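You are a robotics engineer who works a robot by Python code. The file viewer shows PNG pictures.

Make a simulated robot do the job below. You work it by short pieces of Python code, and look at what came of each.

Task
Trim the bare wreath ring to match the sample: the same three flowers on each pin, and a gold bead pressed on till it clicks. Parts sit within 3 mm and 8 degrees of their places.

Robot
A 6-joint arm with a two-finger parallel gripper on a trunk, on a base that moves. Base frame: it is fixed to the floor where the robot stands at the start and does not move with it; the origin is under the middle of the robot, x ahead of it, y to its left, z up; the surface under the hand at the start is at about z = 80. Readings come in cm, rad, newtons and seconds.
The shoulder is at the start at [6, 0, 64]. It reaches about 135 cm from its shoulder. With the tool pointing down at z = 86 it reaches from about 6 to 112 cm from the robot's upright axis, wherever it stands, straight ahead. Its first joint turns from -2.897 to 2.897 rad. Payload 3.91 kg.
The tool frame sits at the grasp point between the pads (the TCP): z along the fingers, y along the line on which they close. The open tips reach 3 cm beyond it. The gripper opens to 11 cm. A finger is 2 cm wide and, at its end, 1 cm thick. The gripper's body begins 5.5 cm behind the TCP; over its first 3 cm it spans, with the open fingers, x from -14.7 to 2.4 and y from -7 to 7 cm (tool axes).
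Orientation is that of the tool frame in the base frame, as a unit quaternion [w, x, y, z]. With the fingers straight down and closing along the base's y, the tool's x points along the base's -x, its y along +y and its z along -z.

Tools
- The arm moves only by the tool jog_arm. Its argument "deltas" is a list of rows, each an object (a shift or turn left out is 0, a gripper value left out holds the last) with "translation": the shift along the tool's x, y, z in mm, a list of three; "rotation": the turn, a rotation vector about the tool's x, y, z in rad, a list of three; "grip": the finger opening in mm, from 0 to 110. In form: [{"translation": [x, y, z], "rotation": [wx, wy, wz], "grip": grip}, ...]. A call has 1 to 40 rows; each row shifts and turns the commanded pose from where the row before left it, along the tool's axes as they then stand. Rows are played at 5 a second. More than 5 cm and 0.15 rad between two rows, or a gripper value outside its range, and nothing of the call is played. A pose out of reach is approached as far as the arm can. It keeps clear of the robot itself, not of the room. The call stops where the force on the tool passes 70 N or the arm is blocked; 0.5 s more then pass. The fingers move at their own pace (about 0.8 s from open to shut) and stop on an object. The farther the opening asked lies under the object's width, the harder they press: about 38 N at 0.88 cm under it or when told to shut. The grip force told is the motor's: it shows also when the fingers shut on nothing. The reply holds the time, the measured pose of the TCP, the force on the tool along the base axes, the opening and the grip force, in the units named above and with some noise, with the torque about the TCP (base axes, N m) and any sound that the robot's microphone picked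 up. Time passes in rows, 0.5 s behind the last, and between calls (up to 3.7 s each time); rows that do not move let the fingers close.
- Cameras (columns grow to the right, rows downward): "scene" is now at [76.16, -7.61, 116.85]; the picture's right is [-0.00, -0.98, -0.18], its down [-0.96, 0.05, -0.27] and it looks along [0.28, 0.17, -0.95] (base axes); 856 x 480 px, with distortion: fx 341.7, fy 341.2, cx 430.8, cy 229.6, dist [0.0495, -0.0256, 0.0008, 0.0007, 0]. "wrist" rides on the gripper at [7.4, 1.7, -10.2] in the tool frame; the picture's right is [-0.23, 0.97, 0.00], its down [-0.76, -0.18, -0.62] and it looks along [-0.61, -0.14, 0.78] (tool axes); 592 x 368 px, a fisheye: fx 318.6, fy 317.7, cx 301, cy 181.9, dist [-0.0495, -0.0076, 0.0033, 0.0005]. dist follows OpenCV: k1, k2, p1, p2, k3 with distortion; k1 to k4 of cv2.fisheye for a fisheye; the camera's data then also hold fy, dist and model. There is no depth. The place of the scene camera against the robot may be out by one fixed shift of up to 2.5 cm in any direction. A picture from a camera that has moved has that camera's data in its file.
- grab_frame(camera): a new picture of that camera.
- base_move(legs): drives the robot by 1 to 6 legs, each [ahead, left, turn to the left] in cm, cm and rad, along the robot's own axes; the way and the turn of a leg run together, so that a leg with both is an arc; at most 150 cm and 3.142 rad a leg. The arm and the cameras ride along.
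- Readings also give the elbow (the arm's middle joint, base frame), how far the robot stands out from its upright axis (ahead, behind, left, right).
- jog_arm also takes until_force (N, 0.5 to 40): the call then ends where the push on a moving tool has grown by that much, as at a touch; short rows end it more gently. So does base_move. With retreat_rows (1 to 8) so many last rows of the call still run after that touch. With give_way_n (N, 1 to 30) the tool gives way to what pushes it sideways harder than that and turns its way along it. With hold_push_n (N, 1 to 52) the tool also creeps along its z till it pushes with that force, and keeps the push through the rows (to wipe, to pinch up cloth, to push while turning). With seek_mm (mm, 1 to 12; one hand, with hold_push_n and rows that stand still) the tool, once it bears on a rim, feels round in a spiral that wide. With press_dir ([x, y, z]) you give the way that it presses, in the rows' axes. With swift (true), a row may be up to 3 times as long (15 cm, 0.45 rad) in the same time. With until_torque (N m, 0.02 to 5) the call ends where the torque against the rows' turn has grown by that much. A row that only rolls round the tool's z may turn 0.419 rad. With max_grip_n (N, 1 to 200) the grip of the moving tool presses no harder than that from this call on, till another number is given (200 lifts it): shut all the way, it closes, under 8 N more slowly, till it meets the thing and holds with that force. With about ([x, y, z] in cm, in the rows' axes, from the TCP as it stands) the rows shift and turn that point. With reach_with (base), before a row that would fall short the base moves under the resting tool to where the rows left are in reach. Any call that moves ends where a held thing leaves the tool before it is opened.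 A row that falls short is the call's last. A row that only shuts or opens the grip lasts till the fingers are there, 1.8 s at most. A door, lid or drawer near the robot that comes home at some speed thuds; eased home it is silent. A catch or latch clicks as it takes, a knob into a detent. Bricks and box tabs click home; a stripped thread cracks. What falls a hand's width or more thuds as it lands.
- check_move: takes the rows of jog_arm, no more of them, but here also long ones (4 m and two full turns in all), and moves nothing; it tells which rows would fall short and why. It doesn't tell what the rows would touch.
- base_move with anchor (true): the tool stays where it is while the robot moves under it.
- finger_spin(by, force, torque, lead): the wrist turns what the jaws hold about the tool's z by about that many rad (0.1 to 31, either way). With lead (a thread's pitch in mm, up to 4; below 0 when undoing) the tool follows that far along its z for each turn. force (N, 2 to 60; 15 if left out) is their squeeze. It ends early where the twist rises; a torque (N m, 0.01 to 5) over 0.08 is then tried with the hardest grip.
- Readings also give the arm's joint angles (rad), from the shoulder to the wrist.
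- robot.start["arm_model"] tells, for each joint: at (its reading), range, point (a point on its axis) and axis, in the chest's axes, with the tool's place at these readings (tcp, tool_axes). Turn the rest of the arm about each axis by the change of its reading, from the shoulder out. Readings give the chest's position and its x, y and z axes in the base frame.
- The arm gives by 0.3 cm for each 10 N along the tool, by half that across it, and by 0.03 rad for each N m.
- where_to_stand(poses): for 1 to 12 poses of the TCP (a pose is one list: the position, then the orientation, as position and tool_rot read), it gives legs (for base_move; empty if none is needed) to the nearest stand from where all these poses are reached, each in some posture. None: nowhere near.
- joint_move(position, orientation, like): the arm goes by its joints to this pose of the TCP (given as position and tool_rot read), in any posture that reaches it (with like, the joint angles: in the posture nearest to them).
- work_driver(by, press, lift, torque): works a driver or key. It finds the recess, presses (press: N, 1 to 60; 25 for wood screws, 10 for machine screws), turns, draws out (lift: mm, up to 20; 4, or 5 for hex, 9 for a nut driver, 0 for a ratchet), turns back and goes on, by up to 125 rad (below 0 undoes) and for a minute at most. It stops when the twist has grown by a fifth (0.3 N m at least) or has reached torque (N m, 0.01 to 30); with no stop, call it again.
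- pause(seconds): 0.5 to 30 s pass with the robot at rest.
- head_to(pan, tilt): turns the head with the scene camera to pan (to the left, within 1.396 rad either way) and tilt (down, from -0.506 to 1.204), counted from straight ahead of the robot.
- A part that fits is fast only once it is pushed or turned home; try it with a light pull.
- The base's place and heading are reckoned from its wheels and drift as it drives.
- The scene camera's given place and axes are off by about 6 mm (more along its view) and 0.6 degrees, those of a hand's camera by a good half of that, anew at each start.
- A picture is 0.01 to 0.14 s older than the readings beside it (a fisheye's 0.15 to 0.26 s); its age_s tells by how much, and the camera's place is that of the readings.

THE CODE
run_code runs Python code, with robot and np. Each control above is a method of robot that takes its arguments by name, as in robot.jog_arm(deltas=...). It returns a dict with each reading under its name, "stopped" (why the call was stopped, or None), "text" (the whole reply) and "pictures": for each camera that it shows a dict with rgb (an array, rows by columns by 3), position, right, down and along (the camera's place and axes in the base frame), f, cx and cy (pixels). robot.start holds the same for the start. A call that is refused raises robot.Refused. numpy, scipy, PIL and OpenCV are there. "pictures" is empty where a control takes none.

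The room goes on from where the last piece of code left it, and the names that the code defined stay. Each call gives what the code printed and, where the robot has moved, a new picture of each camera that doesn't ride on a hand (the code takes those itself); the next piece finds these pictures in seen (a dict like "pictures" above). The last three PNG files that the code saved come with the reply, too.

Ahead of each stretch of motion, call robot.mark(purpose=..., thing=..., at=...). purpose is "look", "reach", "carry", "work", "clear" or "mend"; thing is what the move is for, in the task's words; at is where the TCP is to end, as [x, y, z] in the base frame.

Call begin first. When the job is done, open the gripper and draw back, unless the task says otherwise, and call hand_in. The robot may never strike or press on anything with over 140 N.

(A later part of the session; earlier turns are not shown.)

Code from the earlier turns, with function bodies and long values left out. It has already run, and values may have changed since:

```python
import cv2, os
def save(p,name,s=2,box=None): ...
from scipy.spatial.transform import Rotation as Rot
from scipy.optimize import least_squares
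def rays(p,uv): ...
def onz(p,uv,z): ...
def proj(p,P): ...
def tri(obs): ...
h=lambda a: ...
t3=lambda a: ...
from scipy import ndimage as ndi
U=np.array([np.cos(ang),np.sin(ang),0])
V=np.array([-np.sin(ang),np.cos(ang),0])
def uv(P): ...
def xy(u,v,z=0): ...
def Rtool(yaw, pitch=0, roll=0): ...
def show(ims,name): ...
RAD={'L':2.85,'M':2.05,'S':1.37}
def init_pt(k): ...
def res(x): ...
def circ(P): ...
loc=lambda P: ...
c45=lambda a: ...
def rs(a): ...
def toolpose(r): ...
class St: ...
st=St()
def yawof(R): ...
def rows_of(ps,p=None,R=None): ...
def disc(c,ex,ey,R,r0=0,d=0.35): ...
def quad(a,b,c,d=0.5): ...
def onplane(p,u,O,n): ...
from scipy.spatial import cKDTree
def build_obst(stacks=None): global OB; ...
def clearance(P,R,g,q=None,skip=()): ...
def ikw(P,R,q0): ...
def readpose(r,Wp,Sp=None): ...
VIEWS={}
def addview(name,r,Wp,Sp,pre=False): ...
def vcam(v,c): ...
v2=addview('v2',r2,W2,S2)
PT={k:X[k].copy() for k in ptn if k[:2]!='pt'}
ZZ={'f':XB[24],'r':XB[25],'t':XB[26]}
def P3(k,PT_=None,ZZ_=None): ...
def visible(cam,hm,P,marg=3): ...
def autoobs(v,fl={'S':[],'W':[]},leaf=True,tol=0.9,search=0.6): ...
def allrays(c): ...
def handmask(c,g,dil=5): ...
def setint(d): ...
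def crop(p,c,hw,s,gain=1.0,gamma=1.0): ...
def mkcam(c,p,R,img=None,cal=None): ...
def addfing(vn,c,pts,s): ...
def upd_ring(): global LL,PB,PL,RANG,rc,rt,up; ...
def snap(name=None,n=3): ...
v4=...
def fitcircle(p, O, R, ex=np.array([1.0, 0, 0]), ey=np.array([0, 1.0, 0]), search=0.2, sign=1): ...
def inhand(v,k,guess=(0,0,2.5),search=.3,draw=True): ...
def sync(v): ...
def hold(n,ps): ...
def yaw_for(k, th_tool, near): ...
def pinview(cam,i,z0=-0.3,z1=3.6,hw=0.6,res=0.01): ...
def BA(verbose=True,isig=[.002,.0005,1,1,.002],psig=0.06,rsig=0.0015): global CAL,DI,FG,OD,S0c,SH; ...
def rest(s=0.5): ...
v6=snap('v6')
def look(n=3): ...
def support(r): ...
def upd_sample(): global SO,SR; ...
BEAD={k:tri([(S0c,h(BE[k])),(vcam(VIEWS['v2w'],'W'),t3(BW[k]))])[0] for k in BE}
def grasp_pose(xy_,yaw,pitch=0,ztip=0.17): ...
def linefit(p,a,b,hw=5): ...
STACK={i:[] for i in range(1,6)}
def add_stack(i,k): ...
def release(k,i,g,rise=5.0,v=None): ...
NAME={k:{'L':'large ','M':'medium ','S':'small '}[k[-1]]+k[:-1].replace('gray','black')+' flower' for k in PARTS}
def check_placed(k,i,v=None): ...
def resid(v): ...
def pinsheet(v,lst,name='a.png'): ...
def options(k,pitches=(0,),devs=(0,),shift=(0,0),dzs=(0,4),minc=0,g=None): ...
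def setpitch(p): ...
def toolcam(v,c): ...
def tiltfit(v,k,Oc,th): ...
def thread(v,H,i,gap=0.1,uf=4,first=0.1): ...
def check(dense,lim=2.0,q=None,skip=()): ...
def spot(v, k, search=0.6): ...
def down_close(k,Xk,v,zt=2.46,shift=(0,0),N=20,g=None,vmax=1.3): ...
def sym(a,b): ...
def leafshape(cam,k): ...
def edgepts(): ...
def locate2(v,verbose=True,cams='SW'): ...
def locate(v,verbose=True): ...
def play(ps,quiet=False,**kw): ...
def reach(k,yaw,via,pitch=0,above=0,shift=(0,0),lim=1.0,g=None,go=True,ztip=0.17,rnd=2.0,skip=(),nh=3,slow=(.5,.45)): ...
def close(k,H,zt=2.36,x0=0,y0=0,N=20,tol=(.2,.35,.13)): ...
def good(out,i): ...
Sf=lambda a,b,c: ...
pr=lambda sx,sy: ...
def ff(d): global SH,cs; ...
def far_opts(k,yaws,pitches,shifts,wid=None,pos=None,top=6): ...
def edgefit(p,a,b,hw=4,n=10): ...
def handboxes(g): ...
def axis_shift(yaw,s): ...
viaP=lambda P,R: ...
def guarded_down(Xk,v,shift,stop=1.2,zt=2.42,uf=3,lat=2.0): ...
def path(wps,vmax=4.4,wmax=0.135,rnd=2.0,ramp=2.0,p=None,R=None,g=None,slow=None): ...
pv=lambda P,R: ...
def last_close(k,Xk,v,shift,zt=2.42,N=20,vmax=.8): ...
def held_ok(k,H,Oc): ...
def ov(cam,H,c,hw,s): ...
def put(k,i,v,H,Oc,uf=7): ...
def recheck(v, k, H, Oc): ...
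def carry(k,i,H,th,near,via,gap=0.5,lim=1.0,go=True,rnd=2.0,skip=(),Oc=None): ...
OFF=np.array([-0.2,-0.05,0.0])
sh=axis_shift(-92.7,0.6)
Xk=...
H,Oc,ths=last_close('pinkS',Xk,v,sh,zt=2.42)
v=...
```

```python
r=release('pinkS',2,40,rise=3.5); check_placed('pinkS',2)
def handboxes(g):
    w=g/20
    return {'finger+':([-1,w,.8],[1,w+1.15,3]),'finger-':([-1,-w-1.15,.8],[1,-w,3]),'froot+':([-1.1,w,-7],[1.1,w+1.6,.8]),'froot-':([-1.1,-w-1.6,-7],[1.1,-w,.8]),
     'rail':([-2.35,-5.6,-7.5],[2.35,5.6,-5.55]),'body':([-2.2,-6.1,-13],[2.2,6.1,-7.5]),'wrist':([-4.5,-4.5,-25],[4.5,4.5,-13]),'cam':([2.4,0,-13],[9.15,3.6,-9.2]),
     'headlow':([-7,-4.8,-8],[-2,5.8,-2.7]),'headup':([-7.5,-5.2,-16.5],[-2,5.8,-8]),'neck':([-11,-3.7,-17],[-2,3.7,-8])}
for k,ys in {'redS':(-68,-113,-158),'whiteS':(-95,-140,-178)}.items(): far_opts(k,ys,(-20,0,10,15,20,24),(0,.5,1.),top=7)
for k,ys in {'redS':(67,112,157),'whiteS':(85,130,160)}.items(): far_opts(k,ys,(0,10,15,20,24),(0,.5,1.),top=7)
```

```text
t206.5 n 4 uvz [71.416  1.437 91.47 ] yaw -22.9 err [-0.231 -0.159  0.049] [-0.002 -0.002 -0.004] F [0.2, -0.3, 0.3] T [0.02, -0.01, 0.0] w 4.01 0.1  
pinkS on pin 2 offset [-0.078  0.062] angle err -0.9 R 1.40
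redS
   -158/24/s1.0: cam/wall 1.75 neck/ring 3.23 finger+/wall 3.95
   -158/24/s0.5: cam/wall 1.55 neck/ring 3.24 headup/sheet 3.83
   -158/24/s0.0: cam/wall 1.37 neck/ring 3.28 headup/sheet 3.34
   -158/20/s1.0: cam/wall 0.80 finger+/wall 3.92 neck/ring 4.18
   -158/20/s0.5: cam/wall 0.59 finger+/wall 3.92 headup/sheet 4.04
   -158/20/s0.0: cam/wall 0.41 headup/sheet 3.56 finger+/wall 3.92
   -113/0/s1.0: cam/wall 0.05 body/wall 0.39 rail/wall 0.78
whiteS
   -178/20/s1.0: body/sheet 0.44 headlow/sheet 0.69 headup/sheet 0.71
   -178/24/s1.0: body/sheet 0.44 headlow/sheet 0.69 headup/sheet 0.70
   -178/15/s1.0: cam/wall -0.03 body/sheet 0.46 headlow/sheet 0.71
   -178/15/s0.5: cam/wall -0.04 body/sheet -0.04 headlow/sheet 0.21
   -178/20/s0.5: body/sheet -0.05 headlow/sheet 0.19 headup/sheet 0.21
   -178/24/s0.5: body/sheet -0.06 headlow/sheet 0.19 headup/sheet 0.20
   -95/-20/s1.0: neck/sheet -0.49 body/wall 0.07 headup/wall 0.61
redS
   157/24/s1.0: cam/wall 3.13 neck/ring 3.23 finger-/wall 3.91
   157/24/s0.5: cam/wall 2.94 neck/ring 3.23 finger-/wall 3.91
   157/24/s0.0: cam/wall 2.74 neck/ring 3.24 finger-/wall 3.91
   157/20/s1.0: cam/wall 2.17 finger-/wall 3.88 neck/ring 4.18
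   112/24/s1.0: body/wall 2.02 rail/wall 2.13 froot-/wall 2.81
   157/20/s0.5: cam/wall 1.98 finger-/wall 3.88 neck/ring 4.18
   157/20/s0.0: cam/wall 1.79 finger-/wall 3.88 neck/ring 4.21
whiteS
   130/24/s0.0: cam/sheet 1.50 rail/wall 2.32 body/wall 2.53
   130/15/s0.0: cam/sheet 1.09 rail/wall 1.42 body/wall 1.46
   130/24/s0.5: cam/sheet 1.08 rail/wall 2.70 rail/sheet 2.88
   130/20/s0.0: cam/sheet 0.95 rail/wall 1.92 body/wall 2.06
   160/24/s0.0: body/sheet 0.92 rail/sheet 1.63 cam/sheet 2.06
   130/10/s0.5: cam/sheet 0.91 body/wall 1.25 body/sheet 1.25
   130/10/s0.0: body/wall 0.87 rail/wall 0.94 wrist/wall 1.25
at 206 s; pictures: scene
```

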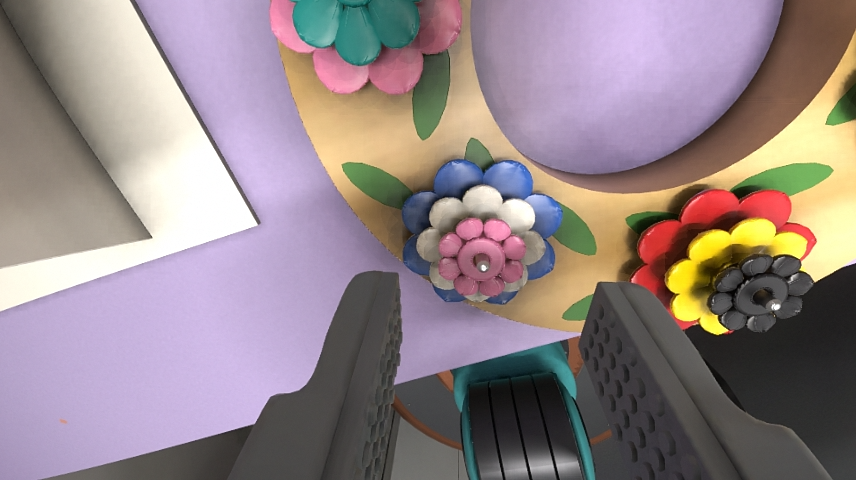

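```python
cA,cB,cC=vcam(v2,'S'),vcam(VIEWS['v2w'],'W'),vcam(v6,'W')
F,e=tri([(cA,h((1445,362))),(cB,t3((333,103))),(cC,h((1103,230)))]); print('foot',uv(F),e)
def plane(cam,a,b):
    d=rays(cam,[a,b]); n=np.cross(d[0],d[1]); return n/np.linalg.norm(n)
ns=[plane(cB,t3((333,103)),t3((153,654))),plane(cA,h((1445,360)),h((1710,329))),plane(cC,h((1103,230)),h((1113,520)))]
dv=np.linalg.svd(np.array(ns))[2][-1]; dv*=np.sign(dv[2]); print('edge dir',uv(dv),np.array(ns)@dv)
d=rays(cB,t3((153,654)))[0]; t=np.linalg.lstsq(np.c_[dv,-d],cB['position']-F,rcond=None)[0]; Tp=F+t[0]*dv; print('top',uv(Tp))
print('sheet foot line',uv(onz(cB,t3([(333,103),(5,235)]),80.2)),'base plate',uv(onz(cB,t3([(416,398),(305,403)]),80.2)))
save(v6['W'],'w.png',2)
```

```text
foot [ 88.073 -21.918  79.935] [array([1.3, 0.4]), array([-0.1, -0.2]), array([-0.3, -1.2])]
edge dir [-0.301  0.836  0.458] [-0.18   0.19  -0.023]
top [ 68.012  33.746 110.449]
sheet foot line [[ 88.08  -21.733  80.2  ]
 [ 87.718 -57.925  80.2  ]] base plate [[107.111 -21.007  80.2  ]
 [106.524 -29.897  80.2  ]]
at 206 s; pictures: w.png
```

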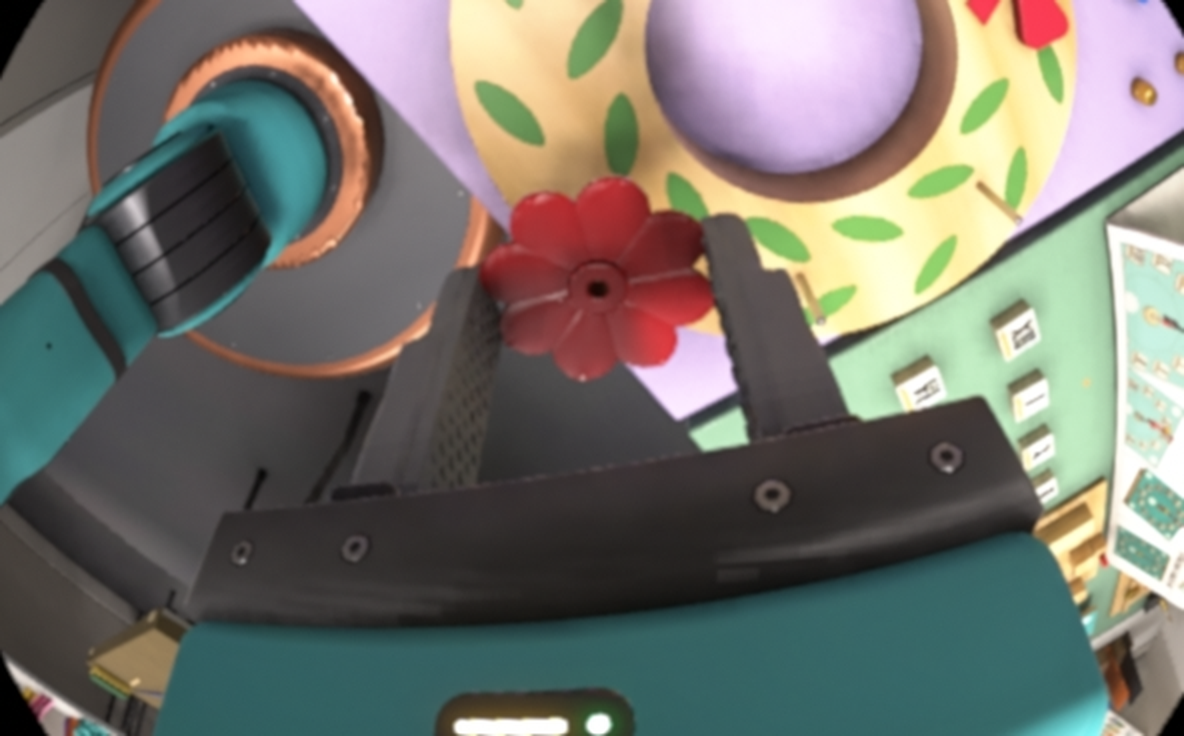

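```python
ns[2]=plane(cC,h((1108,225)),h((1182,243)))
dv=np.linalg.svd(np.array(ns))[2][-1]; dv*=np.sign(dv[2]); print('edge dir',uv(dv),np.array(ns)@dv, uv(np.cross(ns[0],ns[1])/np.linalg.norm(np.cross(ns[0],ns[1]))))
t=np.linalg.lstsq(np.c_[dv,-d],cB['position']-F,rcond=None)[0]; Tp=F+t[0]*dv; print('top',uv(Tp))
for vv in (-21,-21.5,-22): print(uv(onplane(cB,t3((153,654)),xy(0,vv,0),V)),uv(onplane(cA,h((1710,329)),xy(0,vv,0),V)))
```

```text
edge dir [0.456 0.085 0.886] [-0.014  0.004  0.011] [-0.474 -0.042 -0.879]
top [102.175 -19.281 107.293]
[102.847 -21.    106.553] [ 93.915 -21.     90.672]
[103.171 -21.5   106.241] [ 93.872 -21.5    90.246]
[103.495 -22.    105.929] [ 93.829 -22.     89.819]
at 206 s; pictures: none, as the robot has not moved
```

```python
pts=np.vstack([quad(xy(88.0+d_,-21.5,80),xy(87.7+d_,-50,80),xy(103.3+d_,-21.0,106.6),0.45) for d_ in (0,.4)]+[quad(xy(93,-28.5,80),xy(107,-28.5,80),xy(93,-28.5,102),0.7)]); OB['sheet']=(pts,cKDTree(pts))
far_opts('redS',(112,),(10,15,18),(0,.5),top=6); far_opts('whiteS',(130,),(10,15,18),(0,.5),top=6)
sh=axis_shift(111.7,0.4)
v=reach('redS',111.7,lambda P,R:[(xy(79,-6,95),Rtool(10,0)),(xy(91,-8,96),Rtool(85,10)),(P+[0,0,8]-1.5*U,R)],pitch=16,above=1.8,shift=sh,g=43,lim=0.8,ztip=.12,nh=3,slow=(.4,.3))
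if v: Xk,ths=spot(v,'redS',search=.3); print(support(st.r))
```

```text
redS
   112/18/s0.5: body/wall 1.14 rail/wall 1.32 wrist/wall 2.44
   112/15/s0.5: body/wall 0.92 rail/wall 1.15 wrist/wall 2.11
   112/18/s0.0: body/wall 0.67 rail/wall 0.87 wrist/wall 1.97
   112/10/s0.5: body/wall 0.60 rail/wall 0.87 wrist/wall 1.57
   112/15/s0.0: body/wall 0.49 rail/wall 0.69 wrist/wall 1.65
   112/10/s0.0: body/wall 0.12 rail/wall 0.40 wrist/wall 1.11
whiteS
   130/18/s0.0: cam/sheet 1.22 rail/wall 1.72 body/wall 1.81
   130/15/s0.0: cam/sheet 1.01 rail/wall 1.42 body/wall 1.46
   130/10/s0.5: cam/sheet 0.90 body/wall 1.25 rail/wall 1.32
   130/10/s0.0: body/wall 0.87 rail/wall 0.94 wrist/wall 1.25
   130/18/s0.5: cam/sheet 0.81 rail/wall 2.10 body/wall 2.19
   130/15/s0.5: cam/sheet 0.54 rail/wall 1.80 body/wall 1.84
clear: body/wall 0.9@57, rail/wall 1.1@57, wrist/wall 2.1@57 | n 59 joint margin 0.34
t213.0 n 28 uvz [101.628  -6.604  85.09 ] yaw 111.5 err [-0.258 -0.052 -0.026] [-0.     0.003 -0.005] F [-0.6, 1.3, -0.3] T [-0.05, -0.03, -0.02] w 4.32 0.1  {'mean force': [-0.07, 0.26, -0.24]}
redS at [102.356  -7.155  80.76 ] moved [ 0.022 -0.033  0.092] [array([-0.5, -0.1]), array([-0.2,  0.1])] [(np.float64(33.8), np.float64(1.41), np.float64(8.7)), (np.float64(34.2), np.float64(1.37), np.float64(8.4))]
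(-99.5, 5.79, 4.32)
at 213 s; pictures: scene
```

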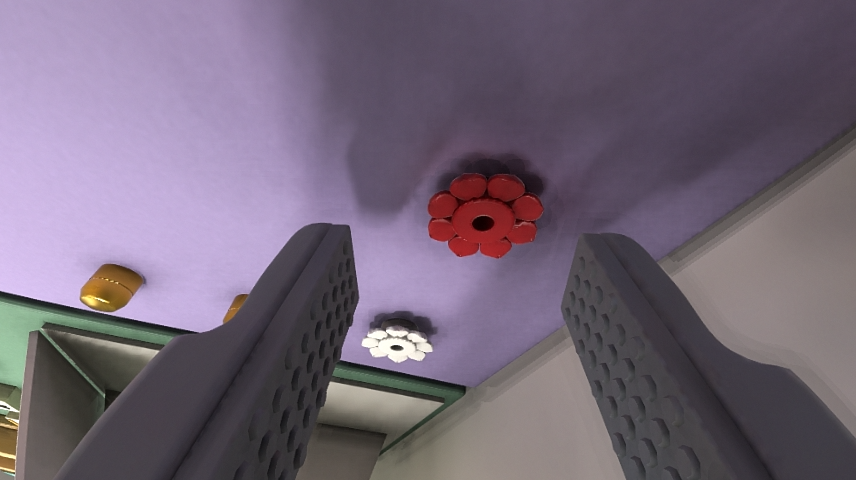

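```python
H,Oc,ths=last_close('redS',Xk,v,sh,zt=2.40)
if held_ok('redS',H,Oc):
    b=st.p+OFF; SLOW0=(1.2,.4)
    out=carry('redS',1,H,st.th,155,lambda P,R:[(b+[0,0,9]-3*U,None),(xy(86,-3,93.3),R),(P+[0,0,2.8]-.3*V,R)],lim=0.7); SLOW0=None
    if out and out[1]: v=out[0]; ok=put('redS',1,v,H,Oc); print(ok)
```

```text
d [ 0.144 -0.024 -1.717]
t215.1 n 5 uvz [101.621  -6.625  83.41 ] yaw 111.5 err [-0.411 -0.048  0.011] [ 0.003  0.001 -0.003] F [0.8, -0.4, 0.1] T [-0.01, -0.02, 0.01] w 2.5 19.3  {'mean force': [-0.05, 0.02, 0.15]}
redS hole [0.68  0.004 2.579] [array([-1.3, -0.2]), array([-0.5,  0.1])] outline [0.678 0.018 2.654] [array([-0.8, -0.1]), array([-0.3,  0.1])] [(np.float64(20.9), np.float64(1.4)), (np.float64(20.6), np.float64(1.36))]
  tilt deg [-0.1  0.1] centre [0.667 0.008 2.646] th 20.5 R 1.38
yaw 155.7
clear: body/wall 0.8@0, rail/wall 1.0@0, finger+/pins 1.5@39, finger-/pins 1.5@39, body/board 1.8@37, wrist/wall 2.0@0 | n 40 joint margin 0.17
held part clear 2.8 pins
t219.2 n 20 uvz [79.233  2.135 89.82 ] yaw 155.7 err [-0.234 -0.026 -0.079] [ 0.001  0.003 -0.001] F [0.7, -0.2, 0.6] T [0.04, -0.02, 0.02] w 2.5 18.5  {'mean force': [-0.3, 0.02, -0.17]}
locate2 [('S', 61, 5), ('W', 117, 12)] d [ 0.095  0.088 -0.023] [ 0.079 -0.338 -3.878] [ 0.019 -0.025] rms 0.73
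hole now [ 0.006 -0.021  0.   ] 0.25
pin in tool [0.722 0.036 3.878] hole [0.68  0.004 2.579]
d [ 0.019 -0.044 -1.772]
t221.1 n 8 uvz [79.127  2.104 88.12 ] yaw 155.7 err [-0.363  0.008 -0.008] [ 0.001  0.003 -0.001] F [0.3, -0.1, 0.6] T [0.01, 0.0, -0.02] w 2.5 19.1  
  tilt deg [0.1 3.2] centre [ 0.655 -0.003  2.698] th 21.8 R 1.39
True
at 221 s; pictures: scene
```

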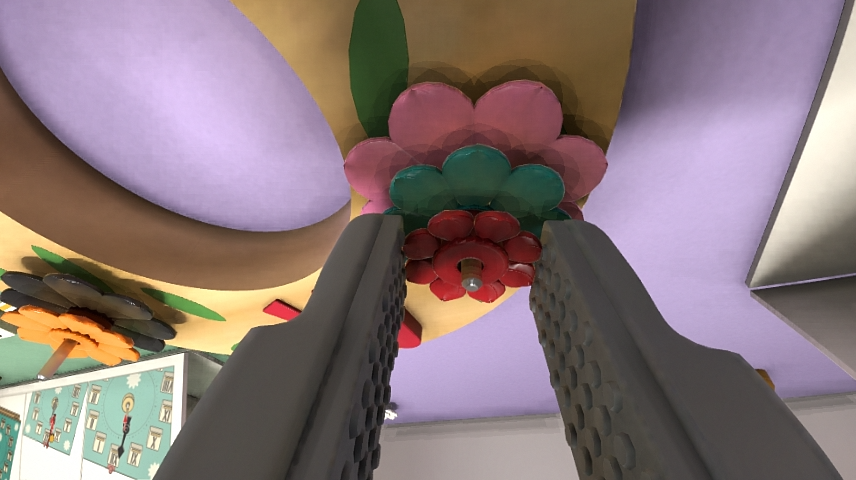

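```python
r=release('redS',1,40,rise=3.5); check_placed('redS',1)
sh=(0,0)
v=reach('whiteS',130.1,lambda P,R:[(xy(86,-3,92.5),Rtool(148,17)),(P+[0,0,6.5]-2.5*U+4*V,R),(P+[0,0,3.5]-.3*U+.5*V,R)],pitch=18,above=1.8,shift=sh,g=37,lim=0.8,ztip=.12,nh=3,slow=(.4,.3),rnd=1.5)
if v: Xk,ths=spot(v,'whiteS',search=.3); save(v['W'],'w.png',2)
```

```text
t223.1 n 4 uvz [79.378  2.02  91.62 ] yaw 155.7 err [-0.133 -0.122 -0.008] [-0.003 -0.002 -0.001] F [0.5, -0.6, -0.3] T [0.0, 0.0, 0.0] w 4.01 0.1  
redS on pin 1 offset [ 0.018 -0.028] angle err -1.5 R 1.43
clear: body/board 1.5@0, rail/wall 1.7@32, body/wall 1.8@32, cam/sheet 2.1@30, headup/board 2.2@0 | n 34 joint margin 0.27
t226.9 n 16 uvz [101.919 -14.     85.12 ] yaw 130.0 err [-0.214 -0.113  0.003] [ 0.004  0.002 -0.002] F [0.2, 0.2, 1.1] T [0.02, 0.03, 0.01] w 3.72 0.1  {'mean force': [0.04, -0.07, -0.45]}
whiteS at [102.48  -14.575  80.694] moved [ 0.022 -0.005  0.027] [array([-0.4, -0.1]), array([-0.2,  0. ])] [(np.float64(6.4), np.float64(1.42), np.float64(9.4)), (np.float64(6.9), np.float64(1.38), np.float64(11.3))]
at 227 s; pictures: scene, w.png
```

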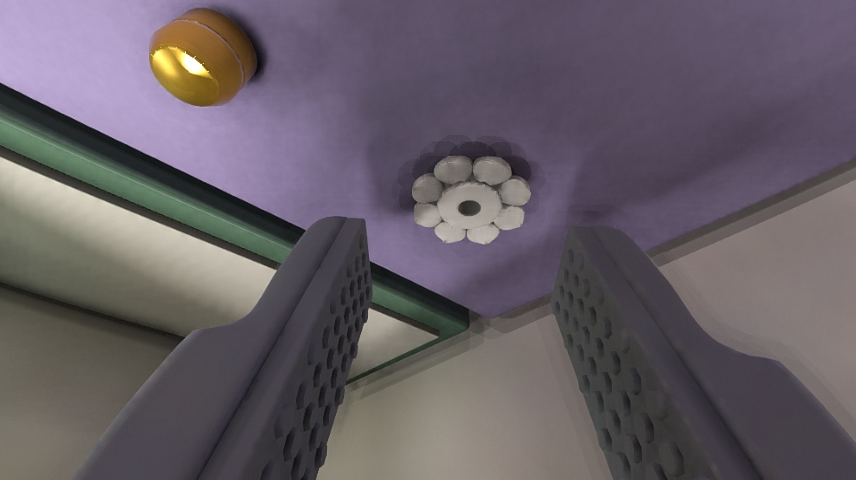

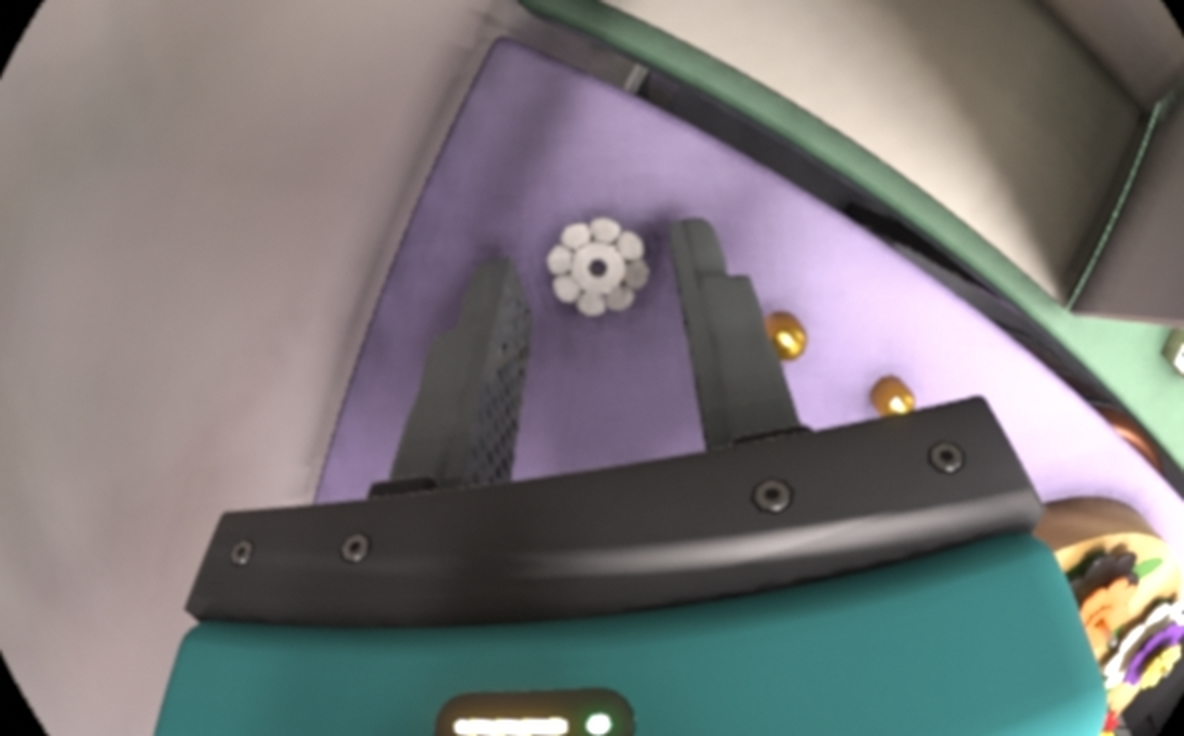

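```python
vbead=v
H,Oc,ths=last_close('whiteS',Xk,v,sh,zt=2.40)
if held_ok('whiteS',H,Oc):
    b=st.p+OFF; SLOW0=(1.0,.4)
    out=carry('whiteS',5,H,st.th,120,lambda P,R:[(b+[0,0,3]-.3*U+.7*V,None),(b+[0,0,7]-3*U+4*V,None),(xy(88,-10,93),R),(P+[0,0,2.8],R)],lim=0.7,rnd=1.5); SLOW0=None
    if out and out[1]: v=out[0]; ok=put('whiteS',5,v,H,Oc); print(ok)
```

```text
d [ 0.091  0.154 -1.802]
t229.0 n 5 uvz [101.911 -13.798  83.29 ] yaw 130.0 err [-0.274 -0.067 -0.025] [ 0.002  0.003 -0.002] F [-0.2, 0.8, 0.5] T [-0.01, 0.0, 0.0] w 2.5 18.9  {'mean force': [0.14, -0.12, -0.19]}
whiteS hole [1.048 0.005 2.38 ] [array([-0.8, -0.1]), array([-0.3,  0.1])] outline [1.052 0.005 2.455] [array([-0.4, -0.1]), array([-0.2,  0. ])] [(np.float64(21.3), np.float64(1.4)), (np.float64(22.2), np.float64(1.38))]
  tilt deg [0.6 0.8] centre [1.044 0.002 2.463] th 22.1 R 1.38
yaw 112.2
clear: finger+/pins 1.4@33, finger-/pins 1.4@33, rail/wall 1.7@0, body/wall 1.8@0 | n 34 joint margin 0.43
held part clear 2.6 pins
t232.4 n 17 uvz [ 79.613 -12.554  89.74 ] yaw 112.3 err [-0.127 -0.163  0.039] [-0.     0.003  0.001] F [1.1, 0.5, -0.1] T [-0.03, 0.02, 0.0] w 2.5 19.0  {'mean force': [0.38, -0.19, -0.03]}
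locate2 [('S', 56, 4), ('W', 26, 4)] d [-0.05   0.026 -0.056] [-0.457  1.005 -4.015] [ 0.018 -0.006] rms 0.65
hole now [ 0.004 -0.019  0.   ] 0.25
pin in tool [ 1.017 -0.09   3.711] hole [1.048 0.005 2.38 ]
d [ 0.085  0.051 -1.804]
t234.7 n 8 uvz [ 79.581 -12.387  87.96 ] yaw 112.3 err [-0.211 -0.044  0.063] [-0.     0.003  0.001] F [0.0, -1.5, 1.2] T [-0.06, -0.01, -0.05] w 2.5 18.8  
  tilt deg [-0.4  0.4] centre [1.053 0.001 2.454] th 22.7 R 1.39
True
at 235 s; pictures: scene
```

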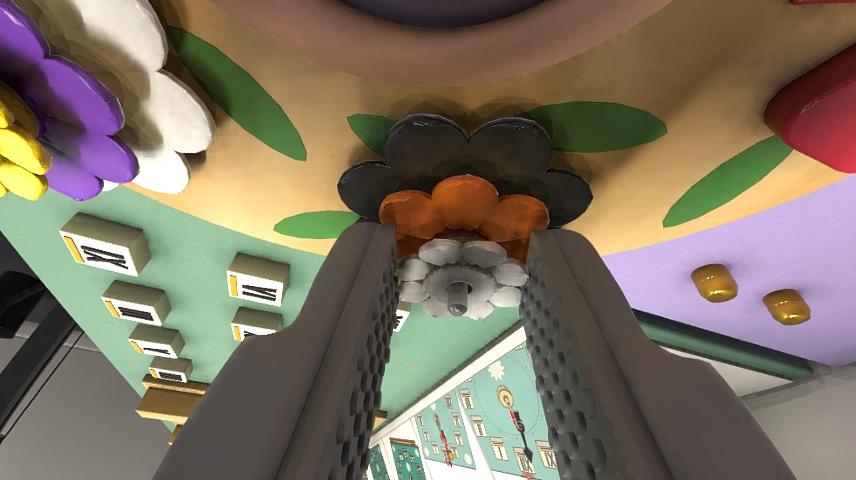

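```python
r=release('whiteS',5,28+10,rise=3.5); check_placed('whiteS',5)
BD=np.array([.64,1.42,.42])
def beadpts(d=None,n=28):
    R,Hh,rc_=BD if d is None else d; t=np.radians([0,22,45,68,90]); prof=[(R,0)]+[(R-rc_+rc_*np.cos(a),Hh-rc_+rc_*np.sin(a)) for a in t]; a=np.linspace(0,2*np.pi,n,endpoint=False)
    return np.vstack([np.c_[r*np.cos(a),r*np.sin(a),np.full(n,z)] for r,z in prof])
def gold(img): return ((img[...,0]+img[...,1])/2-img[...,2])/(img.mean(-1)+25)
def silh(cam,B,Ax,d=None,m=72):
    # B bottom centre, Ax rotation whose z is the bead's axis
    u=proj(cam,B+beadpts(d)@Ax.T); hl=cv2.convexHull(u.astype(np.float32))[:,0].astype(float); hl=np.vstack([hl,hl[:1]]); s=np.r_[0,np.cumsum(np.linalg.norm(np.diff(hl,axis=0),axis=1))]
    t=np.linspace(0,s[-1],m,endpoint=False); Q=np.c_[np.interp(t,s,hl[:,0]),np.interp(t,s,hl[:,1])]; T=np.roll(Q,-1,0)-np.roll(Q,1,0); N=np.c_[T[:,1],-T[:,0]]; N/=np.linalg.norm(N,axis=1,keepdims=True)
    return Q,N*np.sign(((Q-Q.mean(0))*N).sum()),hl
def beadedges(cam,hm,B,Ax,rng=.3):
    Q,N,_=silh(cam,B,Ax); px=cam['f']/np.linalg.norm(B-cam['position']); s=np.linspace(-rng,rng,41)*px; G=gold(cam['f32']); out=[]
    for q,n in zip(Q,N):
        L=q+s[:,None]*n; Li=L.round().astype(int)
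        if (Li<1).any() or (Li[:,0]>=G.shape[1]-1).any() or (Li[:,1]>=G.shape[0]-1).any() or hm[Li[12:30,1],Li[12:30,0]].any(): continue
        g=ndi.map_coordinates(G,[L[:,1],L[:,0]],order=1); gi,go=np.median(g[:6]),np.median(g[-5:])
        if gi<.25 or go>.12: continue
        j=np.nonzero(g>(gi+go)/2)[0].max()
        if j<len(s)-1: out.append(L[j]+(L[j+1]-L[j])*(g[j]-(gi+go)/2)/(g[j]-g[j+1]))
    return np.array(out).reshape(-1,2)
def hulldist(hl,E):
    a=hl[:-1];d=np.diff(hl,axis=0); n=np.c_[d[:,1],-d[:,0]]; n/=np.linalg.norm(n,axis=1,keepdims=True)+1e-9; n*=np.sign(((a-a.mean(0))*n).sum()); return ((E[:,None]-a[None])*n[None]).sum(2).max(1)
def fitbead(cams,B,up=1,tilt=False,dims=False,zfix=None,verbose=True,ysig=None):
    A0=np.eye(3) if up>0 else np.diag([1.,-1,-1]); x=np.r_[B,0,0,BD]
    for it,rng in enumerate((.45,.3,.2)):
        Ax=Rot.from_rotvec([x[3],x[4],0]).as_matrix()@A0; Es=[beadedges(c,hm,x[:3],Ax,rng) for c,hm in cams]
        def f(x):
            Ax=Rot.from_rotvec([x[3],x[4],0]).as_matrix()@A0; out=[x[3:5]/(.15 if tilt else 1e-3),(x[5:]-BD)/(.2 if dims else 1e-3),(x[:3]-B)/1.0]
            if zfix is not None: out.append([(x[2]-zfix)/.05])
            if ysig: out.append([x[1]/ysig])
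            for (c,hm),E in zip(cams,Es):
                if len(E): out.append(hulldist(silh(c,x[:3],Ax,x[5:])[2],E)/(.8 if c['model']!='fisheye' else .6))
            return np.concatenate(out)
        o=least_squares(f,x,loss='soft_l1',diff_step=None,x_scale=.05,jac=lambda x:np.array([(f(x+2e-3*e)-f(x-2e-3*e))/4e-3 for e in np.eye(8)]).T); x=o.x
    if verbose: print('bead',x[:3],'tilt',np.degrees(x[3:5]).round(1),'dims',x[5:],'n',[len(E) for E in Es],'rms %.2f'%np.std(o.fun))
    return x
def wcams(v,cs='SW'): return [(vcam(v,c),handmask(c,v['g'],3)) for c in cs]
def drawbead(cams,x,up=1,name='a.png'):
    A0=np.eye(3) if up>0 else np.diag([1.,-1,-1]); ims=[]
    for c,hm in cams:
        Q,N,_=silh(c,x[:3],Rot.from_rotvec([x[3],x[4],0]).as_matrix()@A0,x[5:]); ce=Q.mean(0); hw,s=(70,4) if c['model']!='fisheye' else (28,10); im=crop(c,ce,hw,s,1,.7)
        for u in Q: cv2.circle(im,(int((u[0]-int(ce[0])+hw+.5)*s),int((u[1]-int(ce[1])+hw+.5)*s)),1,(0,255,0),-1)
        ims.append(im)
    show(ims,name)
x=fitbead(wcams(vbead),np.r_[BEAD['b4'][:2],80.0],dims=True); drawbead(wcams(vbead),x)
x3=fitbead(wcams(v4,'S')+wcams(VIEWS['v4w'],'W'),np.r_[BEAD['b3'][:2],80.0],dims=True); drawbead(wcams(v4,'S')+wcams(VIEWS['v4w'],'W'),x3,name='b.png')
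```

```text
t236.2 n 4 uvz [ 79.58  -12.276  91.34 ] yaw 112.3 err [-0.191  0.066 -0.057] [-0.     0.003  0.001] F [0.4, -1.4, 1.0] T [0.0, 0.02, -0.04] w 3.8 0.0  
whiteS on pin 5 offset [ 0.07  -0.103] angle err -0.8 R 1.42
bead [ 92.299 -33.147  79.995] tilt [-0. -0.] dims [0.623 1.348 0.522] n [61, 6] rms 0.60
bead [102.427 -18.823  79.943] tilt [-0.  0.] dims [0.613 1.463 0.654] n [72, 72] rms 0.34
at 236 s; pictures: scene, a.png, b.png
```

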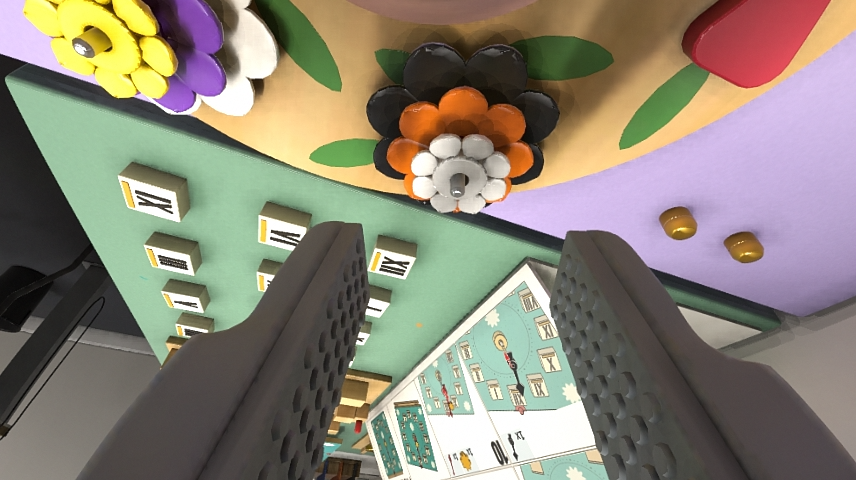

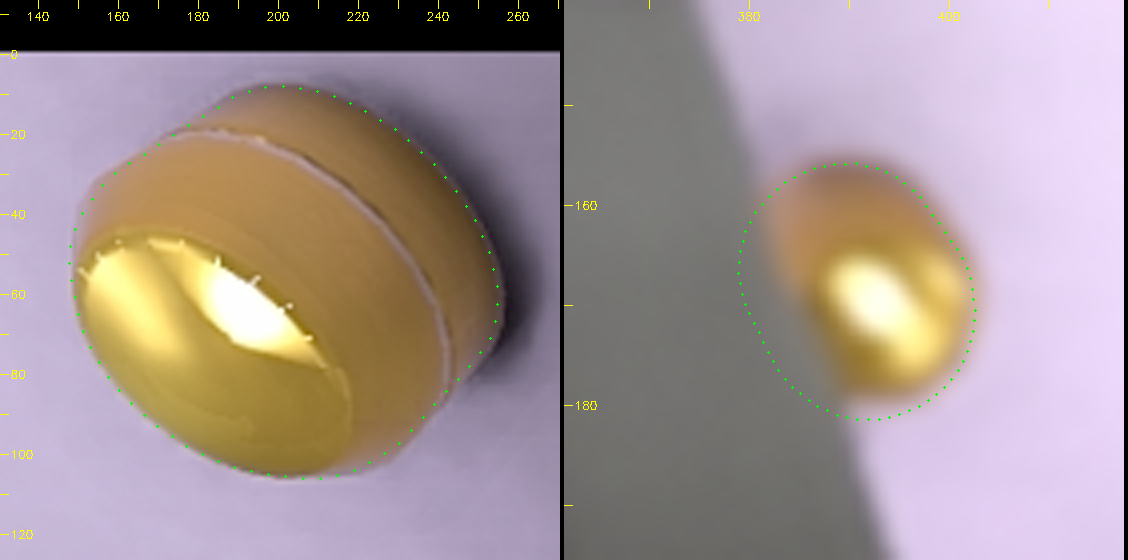

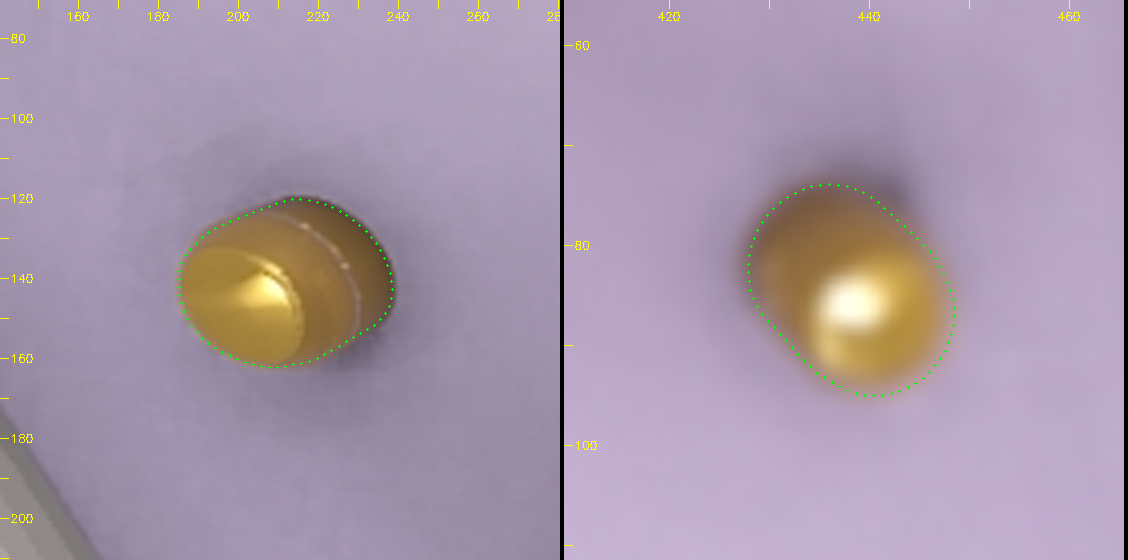

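```python
BD=np.array([.615,1.42,.57]); BEAD['b4']=np.r_[x[:2],80.]; BEAD['b3']=np.r_[x3[:2],80.]
vv=locate(look(),False); x5=fitbead(wcams(vv,'S')+wcams(vbead,'W'),np.r_[BEAD['b5'][:2],80.0],zfix=80.); BEAD['b5']=np.r_[x5[:2],80.]
ZB=80.0
def bead_opts(k,yaws,shifts,pitches=(0,)): far_opts(k,yaws,pitches,shifts,wid=1.25,pos=BEAD[k][:2],top=5)
bead_opts('b5',(80,90,100,110),(0,)); bead_opts('b4',(50,60,70,80),(0,))
def breach(k,yaw,via,shift=0,above=1.8,lim=0.8,pitch=0,slow=(.4,.3),rnd=2,go=True):
    setpitch(pitch); sh=axis_shift(yaw,shift); st.sh=sh; g=(1.25+2*(shift+.55))*10; R=Rtool(yaw,pitch); P=np.r_[BEAD[k][:2],ZB+.6]+sh[0]*U+sh[1]*V-R[:,2]*2.6
    wps=[(a-OFF,b,g) for a,b in via(P,R)]+[(P+[0,0,above]-OFF,R,g)]
    ps,dn=path(wps,rnd=rnd,slow=slow); d,q=check([(a+OFF,b,c) for a,b,c in dn]+[(P,R,g)],2.0)
    if d>lim and go:
        robot.mark(purpose='reach',thing='gold bead',at=[float(a) for a in P]); play(hold(3,ps)); return look()
v=breach('b5',92,lambda P,R:[(P+[0,0,8]-3*U+1.5*V,R)])
if v: x=fitbead(wcams(v),BEAD['b5'],dims=True); drawbead(wcams(v),x)
```

```text
bead [ 87.93  -32.445  79.945] tilt [ 0. -0.] dims [0.612 1.42  0.57 ] n [72, 35] rms 0.91
b5
   90/0/s0.0: wrist/sheet 1.35 cam/sheet 2.31 headlow/ring 2.97
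   80/0/s0.0: wrist/sheet 1.23 rail/sheet 2.52 body/sheet 2.55
   100/0/s0.0: cam/sheet 0.93 wrist/sheet 2.06 headlow/ring 2.97
   110/0/s0.0: cam/sheet -0.16 wrist/sheet 2.58 headlow/ring 2.97
b4
   70/0/s0.0: wrist/sheet 0.10 cam/sheet 0.39 body/sheet 1.96
   60/0/s0.0: wrist/sheet -0.17 body/sheet 0.98 cam/sheet 1.36
   50/0/s0.0: wrist/sheet -0.19 body/sheet 0.24 neck/wall 1.48
   80/0/s0.0: cam/sheet -0.30 wrist/sheet 0.62 forearm/sheet 2.65
clear: wrist/sheet 1.5@21 | n 22 joint margin 0.46
t239.1 n 14 uvz [ 92.397 -15.481  84.97 ] yaw 92.0 err [-0.27  -0.125 -0.03 ] [0.002 0.001 0.001] F [0.1, 0.2, -0.4] T [-0.01, -0.01, -0.02] w 2.4 0.0  {'mean force': [-0.02, 0.04, -0.01]}
bead [ 88.017 -32.462  79.968] tilt [ 0. -0.] dims [0.604 1.565 0.779] n [72, 72] rms 0.53
at 239 s; pictures: scene, a.png
```

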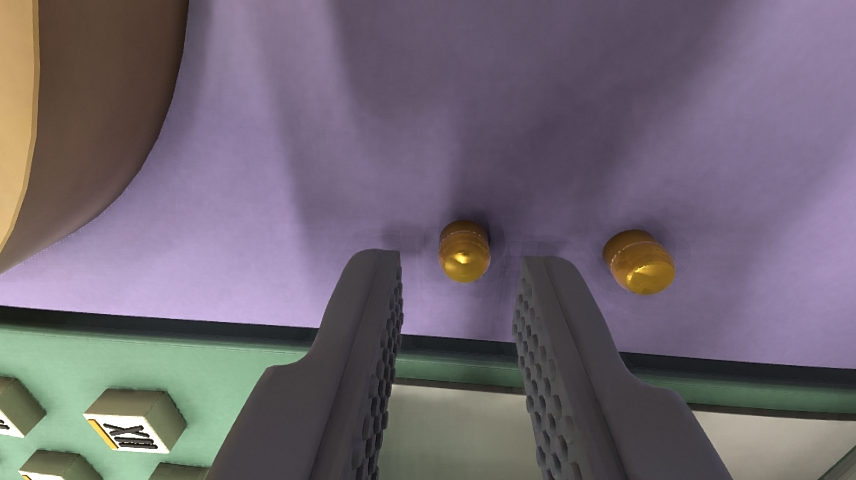

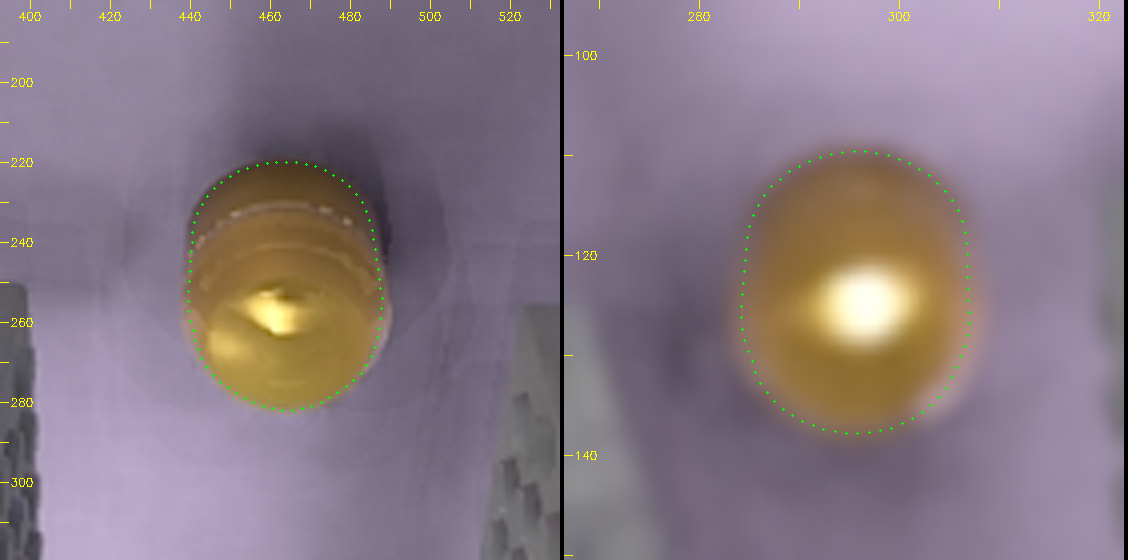

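```python
def tcams(v,cs='SW'): return [(toolcam(v,c),handmask(c,v['g'],3)) for c in cs]
def bclose(v,x,zb=3.2,steps=0):
    des=x[:3]+st.sh[0]*U+st.sh[1]*V-v['R']@np.array([0,0,zb+.95*abs(np.tan(np.radians(st.pitch)))]) if st.pitch==0 else np.r_[x[:2],x[2]+.6]+st.sh[0]*U+st.sh[1]*V-v['R']@np.array([0,0,zb-.6+.6*abs(np.tan(np.radians(st.pitch)))])
    d=des-v['p']; print('d',d)
    ps,dn=path([(st.p+np.r_[d[:2],d[2]*.4],None,None),(st.p+d,None,None)],vmax=.8,ramp=1,rnd=.2); Pe=ps[-1][0]
    ps=hold(1,ps)+[(Pe,st.R,g) for g in np.linspace(st.g,18,steps+1)[1:]]+[(Pe,st.R,0)]
    r=play(ps,max_grip_n=200); v=look(); B0=(x[:3]-des)@v['R']@st.Rf; B0[1]=0
    xb=fitbead(tcams(v),B0,up=-1,ysig=.02); xt=fitbead(tcams(v),xb[:3],up=-1,tilt=True,ysig=.02); drawbead(tcams(v),xb,-1); return v,xb,xt
BD=np.array([.61,1.42,.55]); x=fitbead(wcams(v),BEAD['b5']); print('tool',(x[:3]-v['p'])@v['R'])
v,xb,xt=bclose(v,x)
```

```text
bead [ 88.017 -32.467  79.949] tilt [ 0. -0.] dims [0.605 1.42  0.55 ] n [72, 72] rms 0.66
tool [-0.046 -0.162  4.964]
d [ 0.164  0.022 -1.764]
t240.7 n 5 uvz [ 92.663 -15.379  83.06 ] yaw 92.0 err [-0.154 -0.097 -0.176] [0.    0.003 0.001] F [1.1, 0.2, -0.3] T [-0.01, 0.03, 0.03] w 1.18 38.0  {'mean force': [0.24, -0.15, -0.01]}
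bead [-0.057 -0.007  3.194] tilt [-0.  0.] dims [0.61 1.42 0.55] n [51, 23] rms 0.95
bead [-0.05   0.004  3.2  ] tilt [-1.6  0.9] dims [0.61 1.42 0.55] n [51, 23] rms 0.82
at 241 s; pictures: scene, a.png
```

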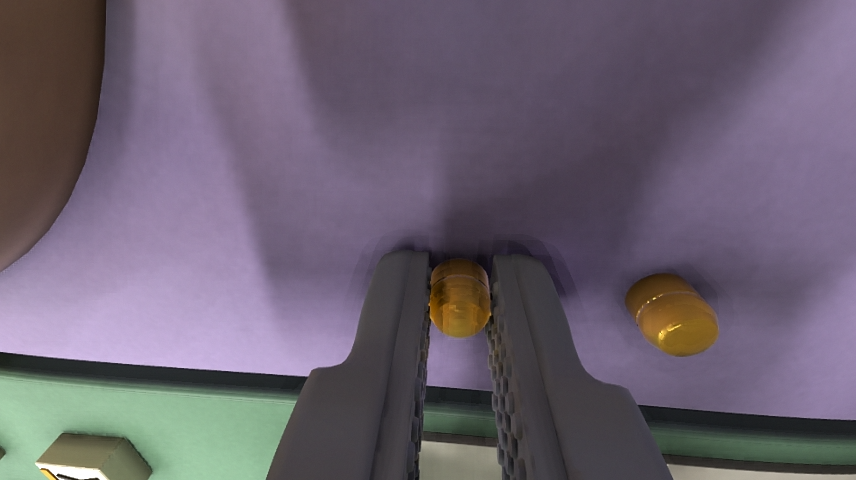

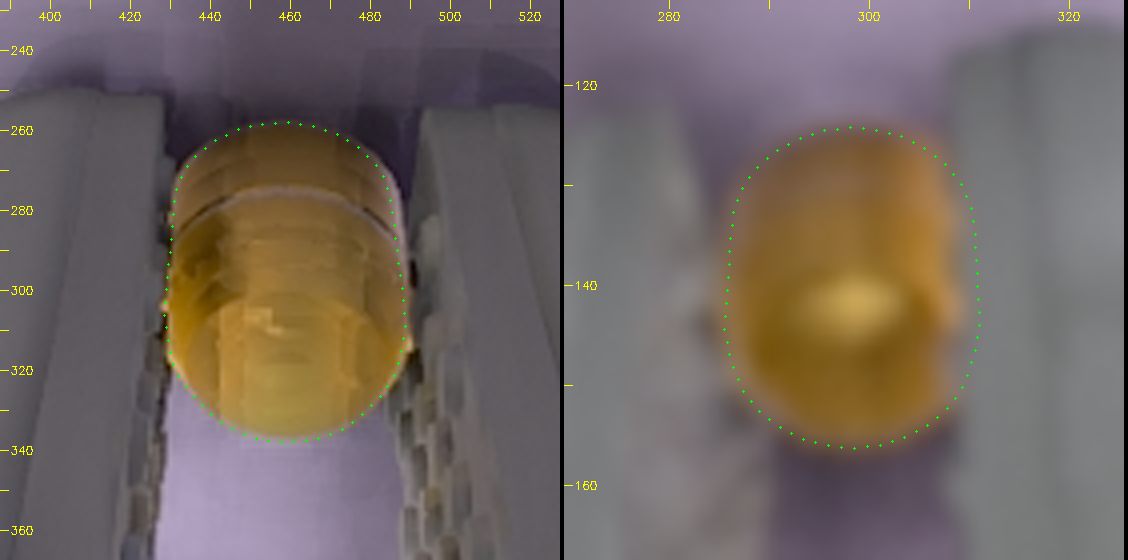

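```python
def bcarry(i,B,yaw,via,gap=0.55,lim=0.8,rnd=2):
    R=Rtool(yaw,st.pitch); Pt=np.r_[PT['pb%d'%i],ZZ['r']+3.1+gap]-R@st.Rf@B
    wps=[(a-OFF,b,None) for a,b in via(Pt,R)]+[(Pt-OFF,R,None)]
    ps,dn=path(wps,rnd=rnd,slow=(.35,.4)); d,q=check([(a+OFF,b,12) for a,b,c in dn[:-2]],2.0); print('end',{k:round(float(d),1) for k,d in clearance(Pt,R,12).items() if d<2})
    if d>lim:
        robot.mark(purpose='carry',thing='gold bead to its pin',at=[float(Pt[0]),float(Pt[1]),float(Pt[2]-gap-.7)])
        play(hold(3,ps)); v=locate(look()); print('pin top in tool',(np.r_[PT['pb%d'%i],ZZ['r']+3.1]-v['p'])@v['R']@st.Rf,'bead',B); return v
def bshow(v,B,i,name='a.png'):
    ims=[]
    for c in 'SW':
        cam=toolcam(v,c); Q,N,_=silh(cam,B,np.diag([1.,-1,-1])); ce=Q.mean(0)+[0,-25 if c=='S' else -6]; hw,s=(90,4) if c=='S' else (36,10); im=crop(cam,ce,hw,s,1,.8)
        a=np.radians(np.arange(0,360,15)); ring=proj(vcam(v,c),np.r_[PT['pb%d'%i],ZZ['r']+2.4]+np.c_[.18*np.cos(a),.18*np.sin(a),0*a])
        for col,UU in (((0,255,0),Q),((255,0,0),ring)):
            for u in UU: cv2.circle(im,(int((u[0]-int(ce[0])+hw+.5)*s),int((u[1]-int(ce[1])+hw+.5)*s)),1,col,-1)
        ims.append(im)
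    show(ims,name)
B=np.array([-0.055,0,3.195]); b=st.p+OFF
v=bcarry(5,B,92,lambda P,R:[(b+[0,0,9]-3*U+1*V,None),(P+[0,0,2.6],R)])
if v: bshow(v,B,5)
```

```text
clear: wrist/sheet 1.5@0, cam/sheet 1.9@0, finger+/pins 2.0@20 | n 21 joint margin 0.55
end {'finger+/pins': 0.9, 'finger-/pins': 0.9, 'finger+/stacks': 1.5, 'finger-/stacks': 1.5}
t243.4 n 13 uvz [ 79.925 -13.605  89.71 ] yaw 92.0 err [-0.211 -0.17  -0.083] [0.    0.003 0.001] F [0.0, 0.3, 0.4] T [-0.01, 0.02, 0.02] w 1.18 38.4  {'mean force': [-0.03, -0.42, -0.43]}
locate2 [('S', 89, 7), ('W', 86, 8)] d [-0.016  0.052 -0.015] [-0.129  0.961 -5.705] [ 0.017 -0.013] rms 0.56
pin top in tool [-0.037 -0.047  3.676] bead [-0.055  0.     3.195]
at 243 s; pictures: scene, a.png
```

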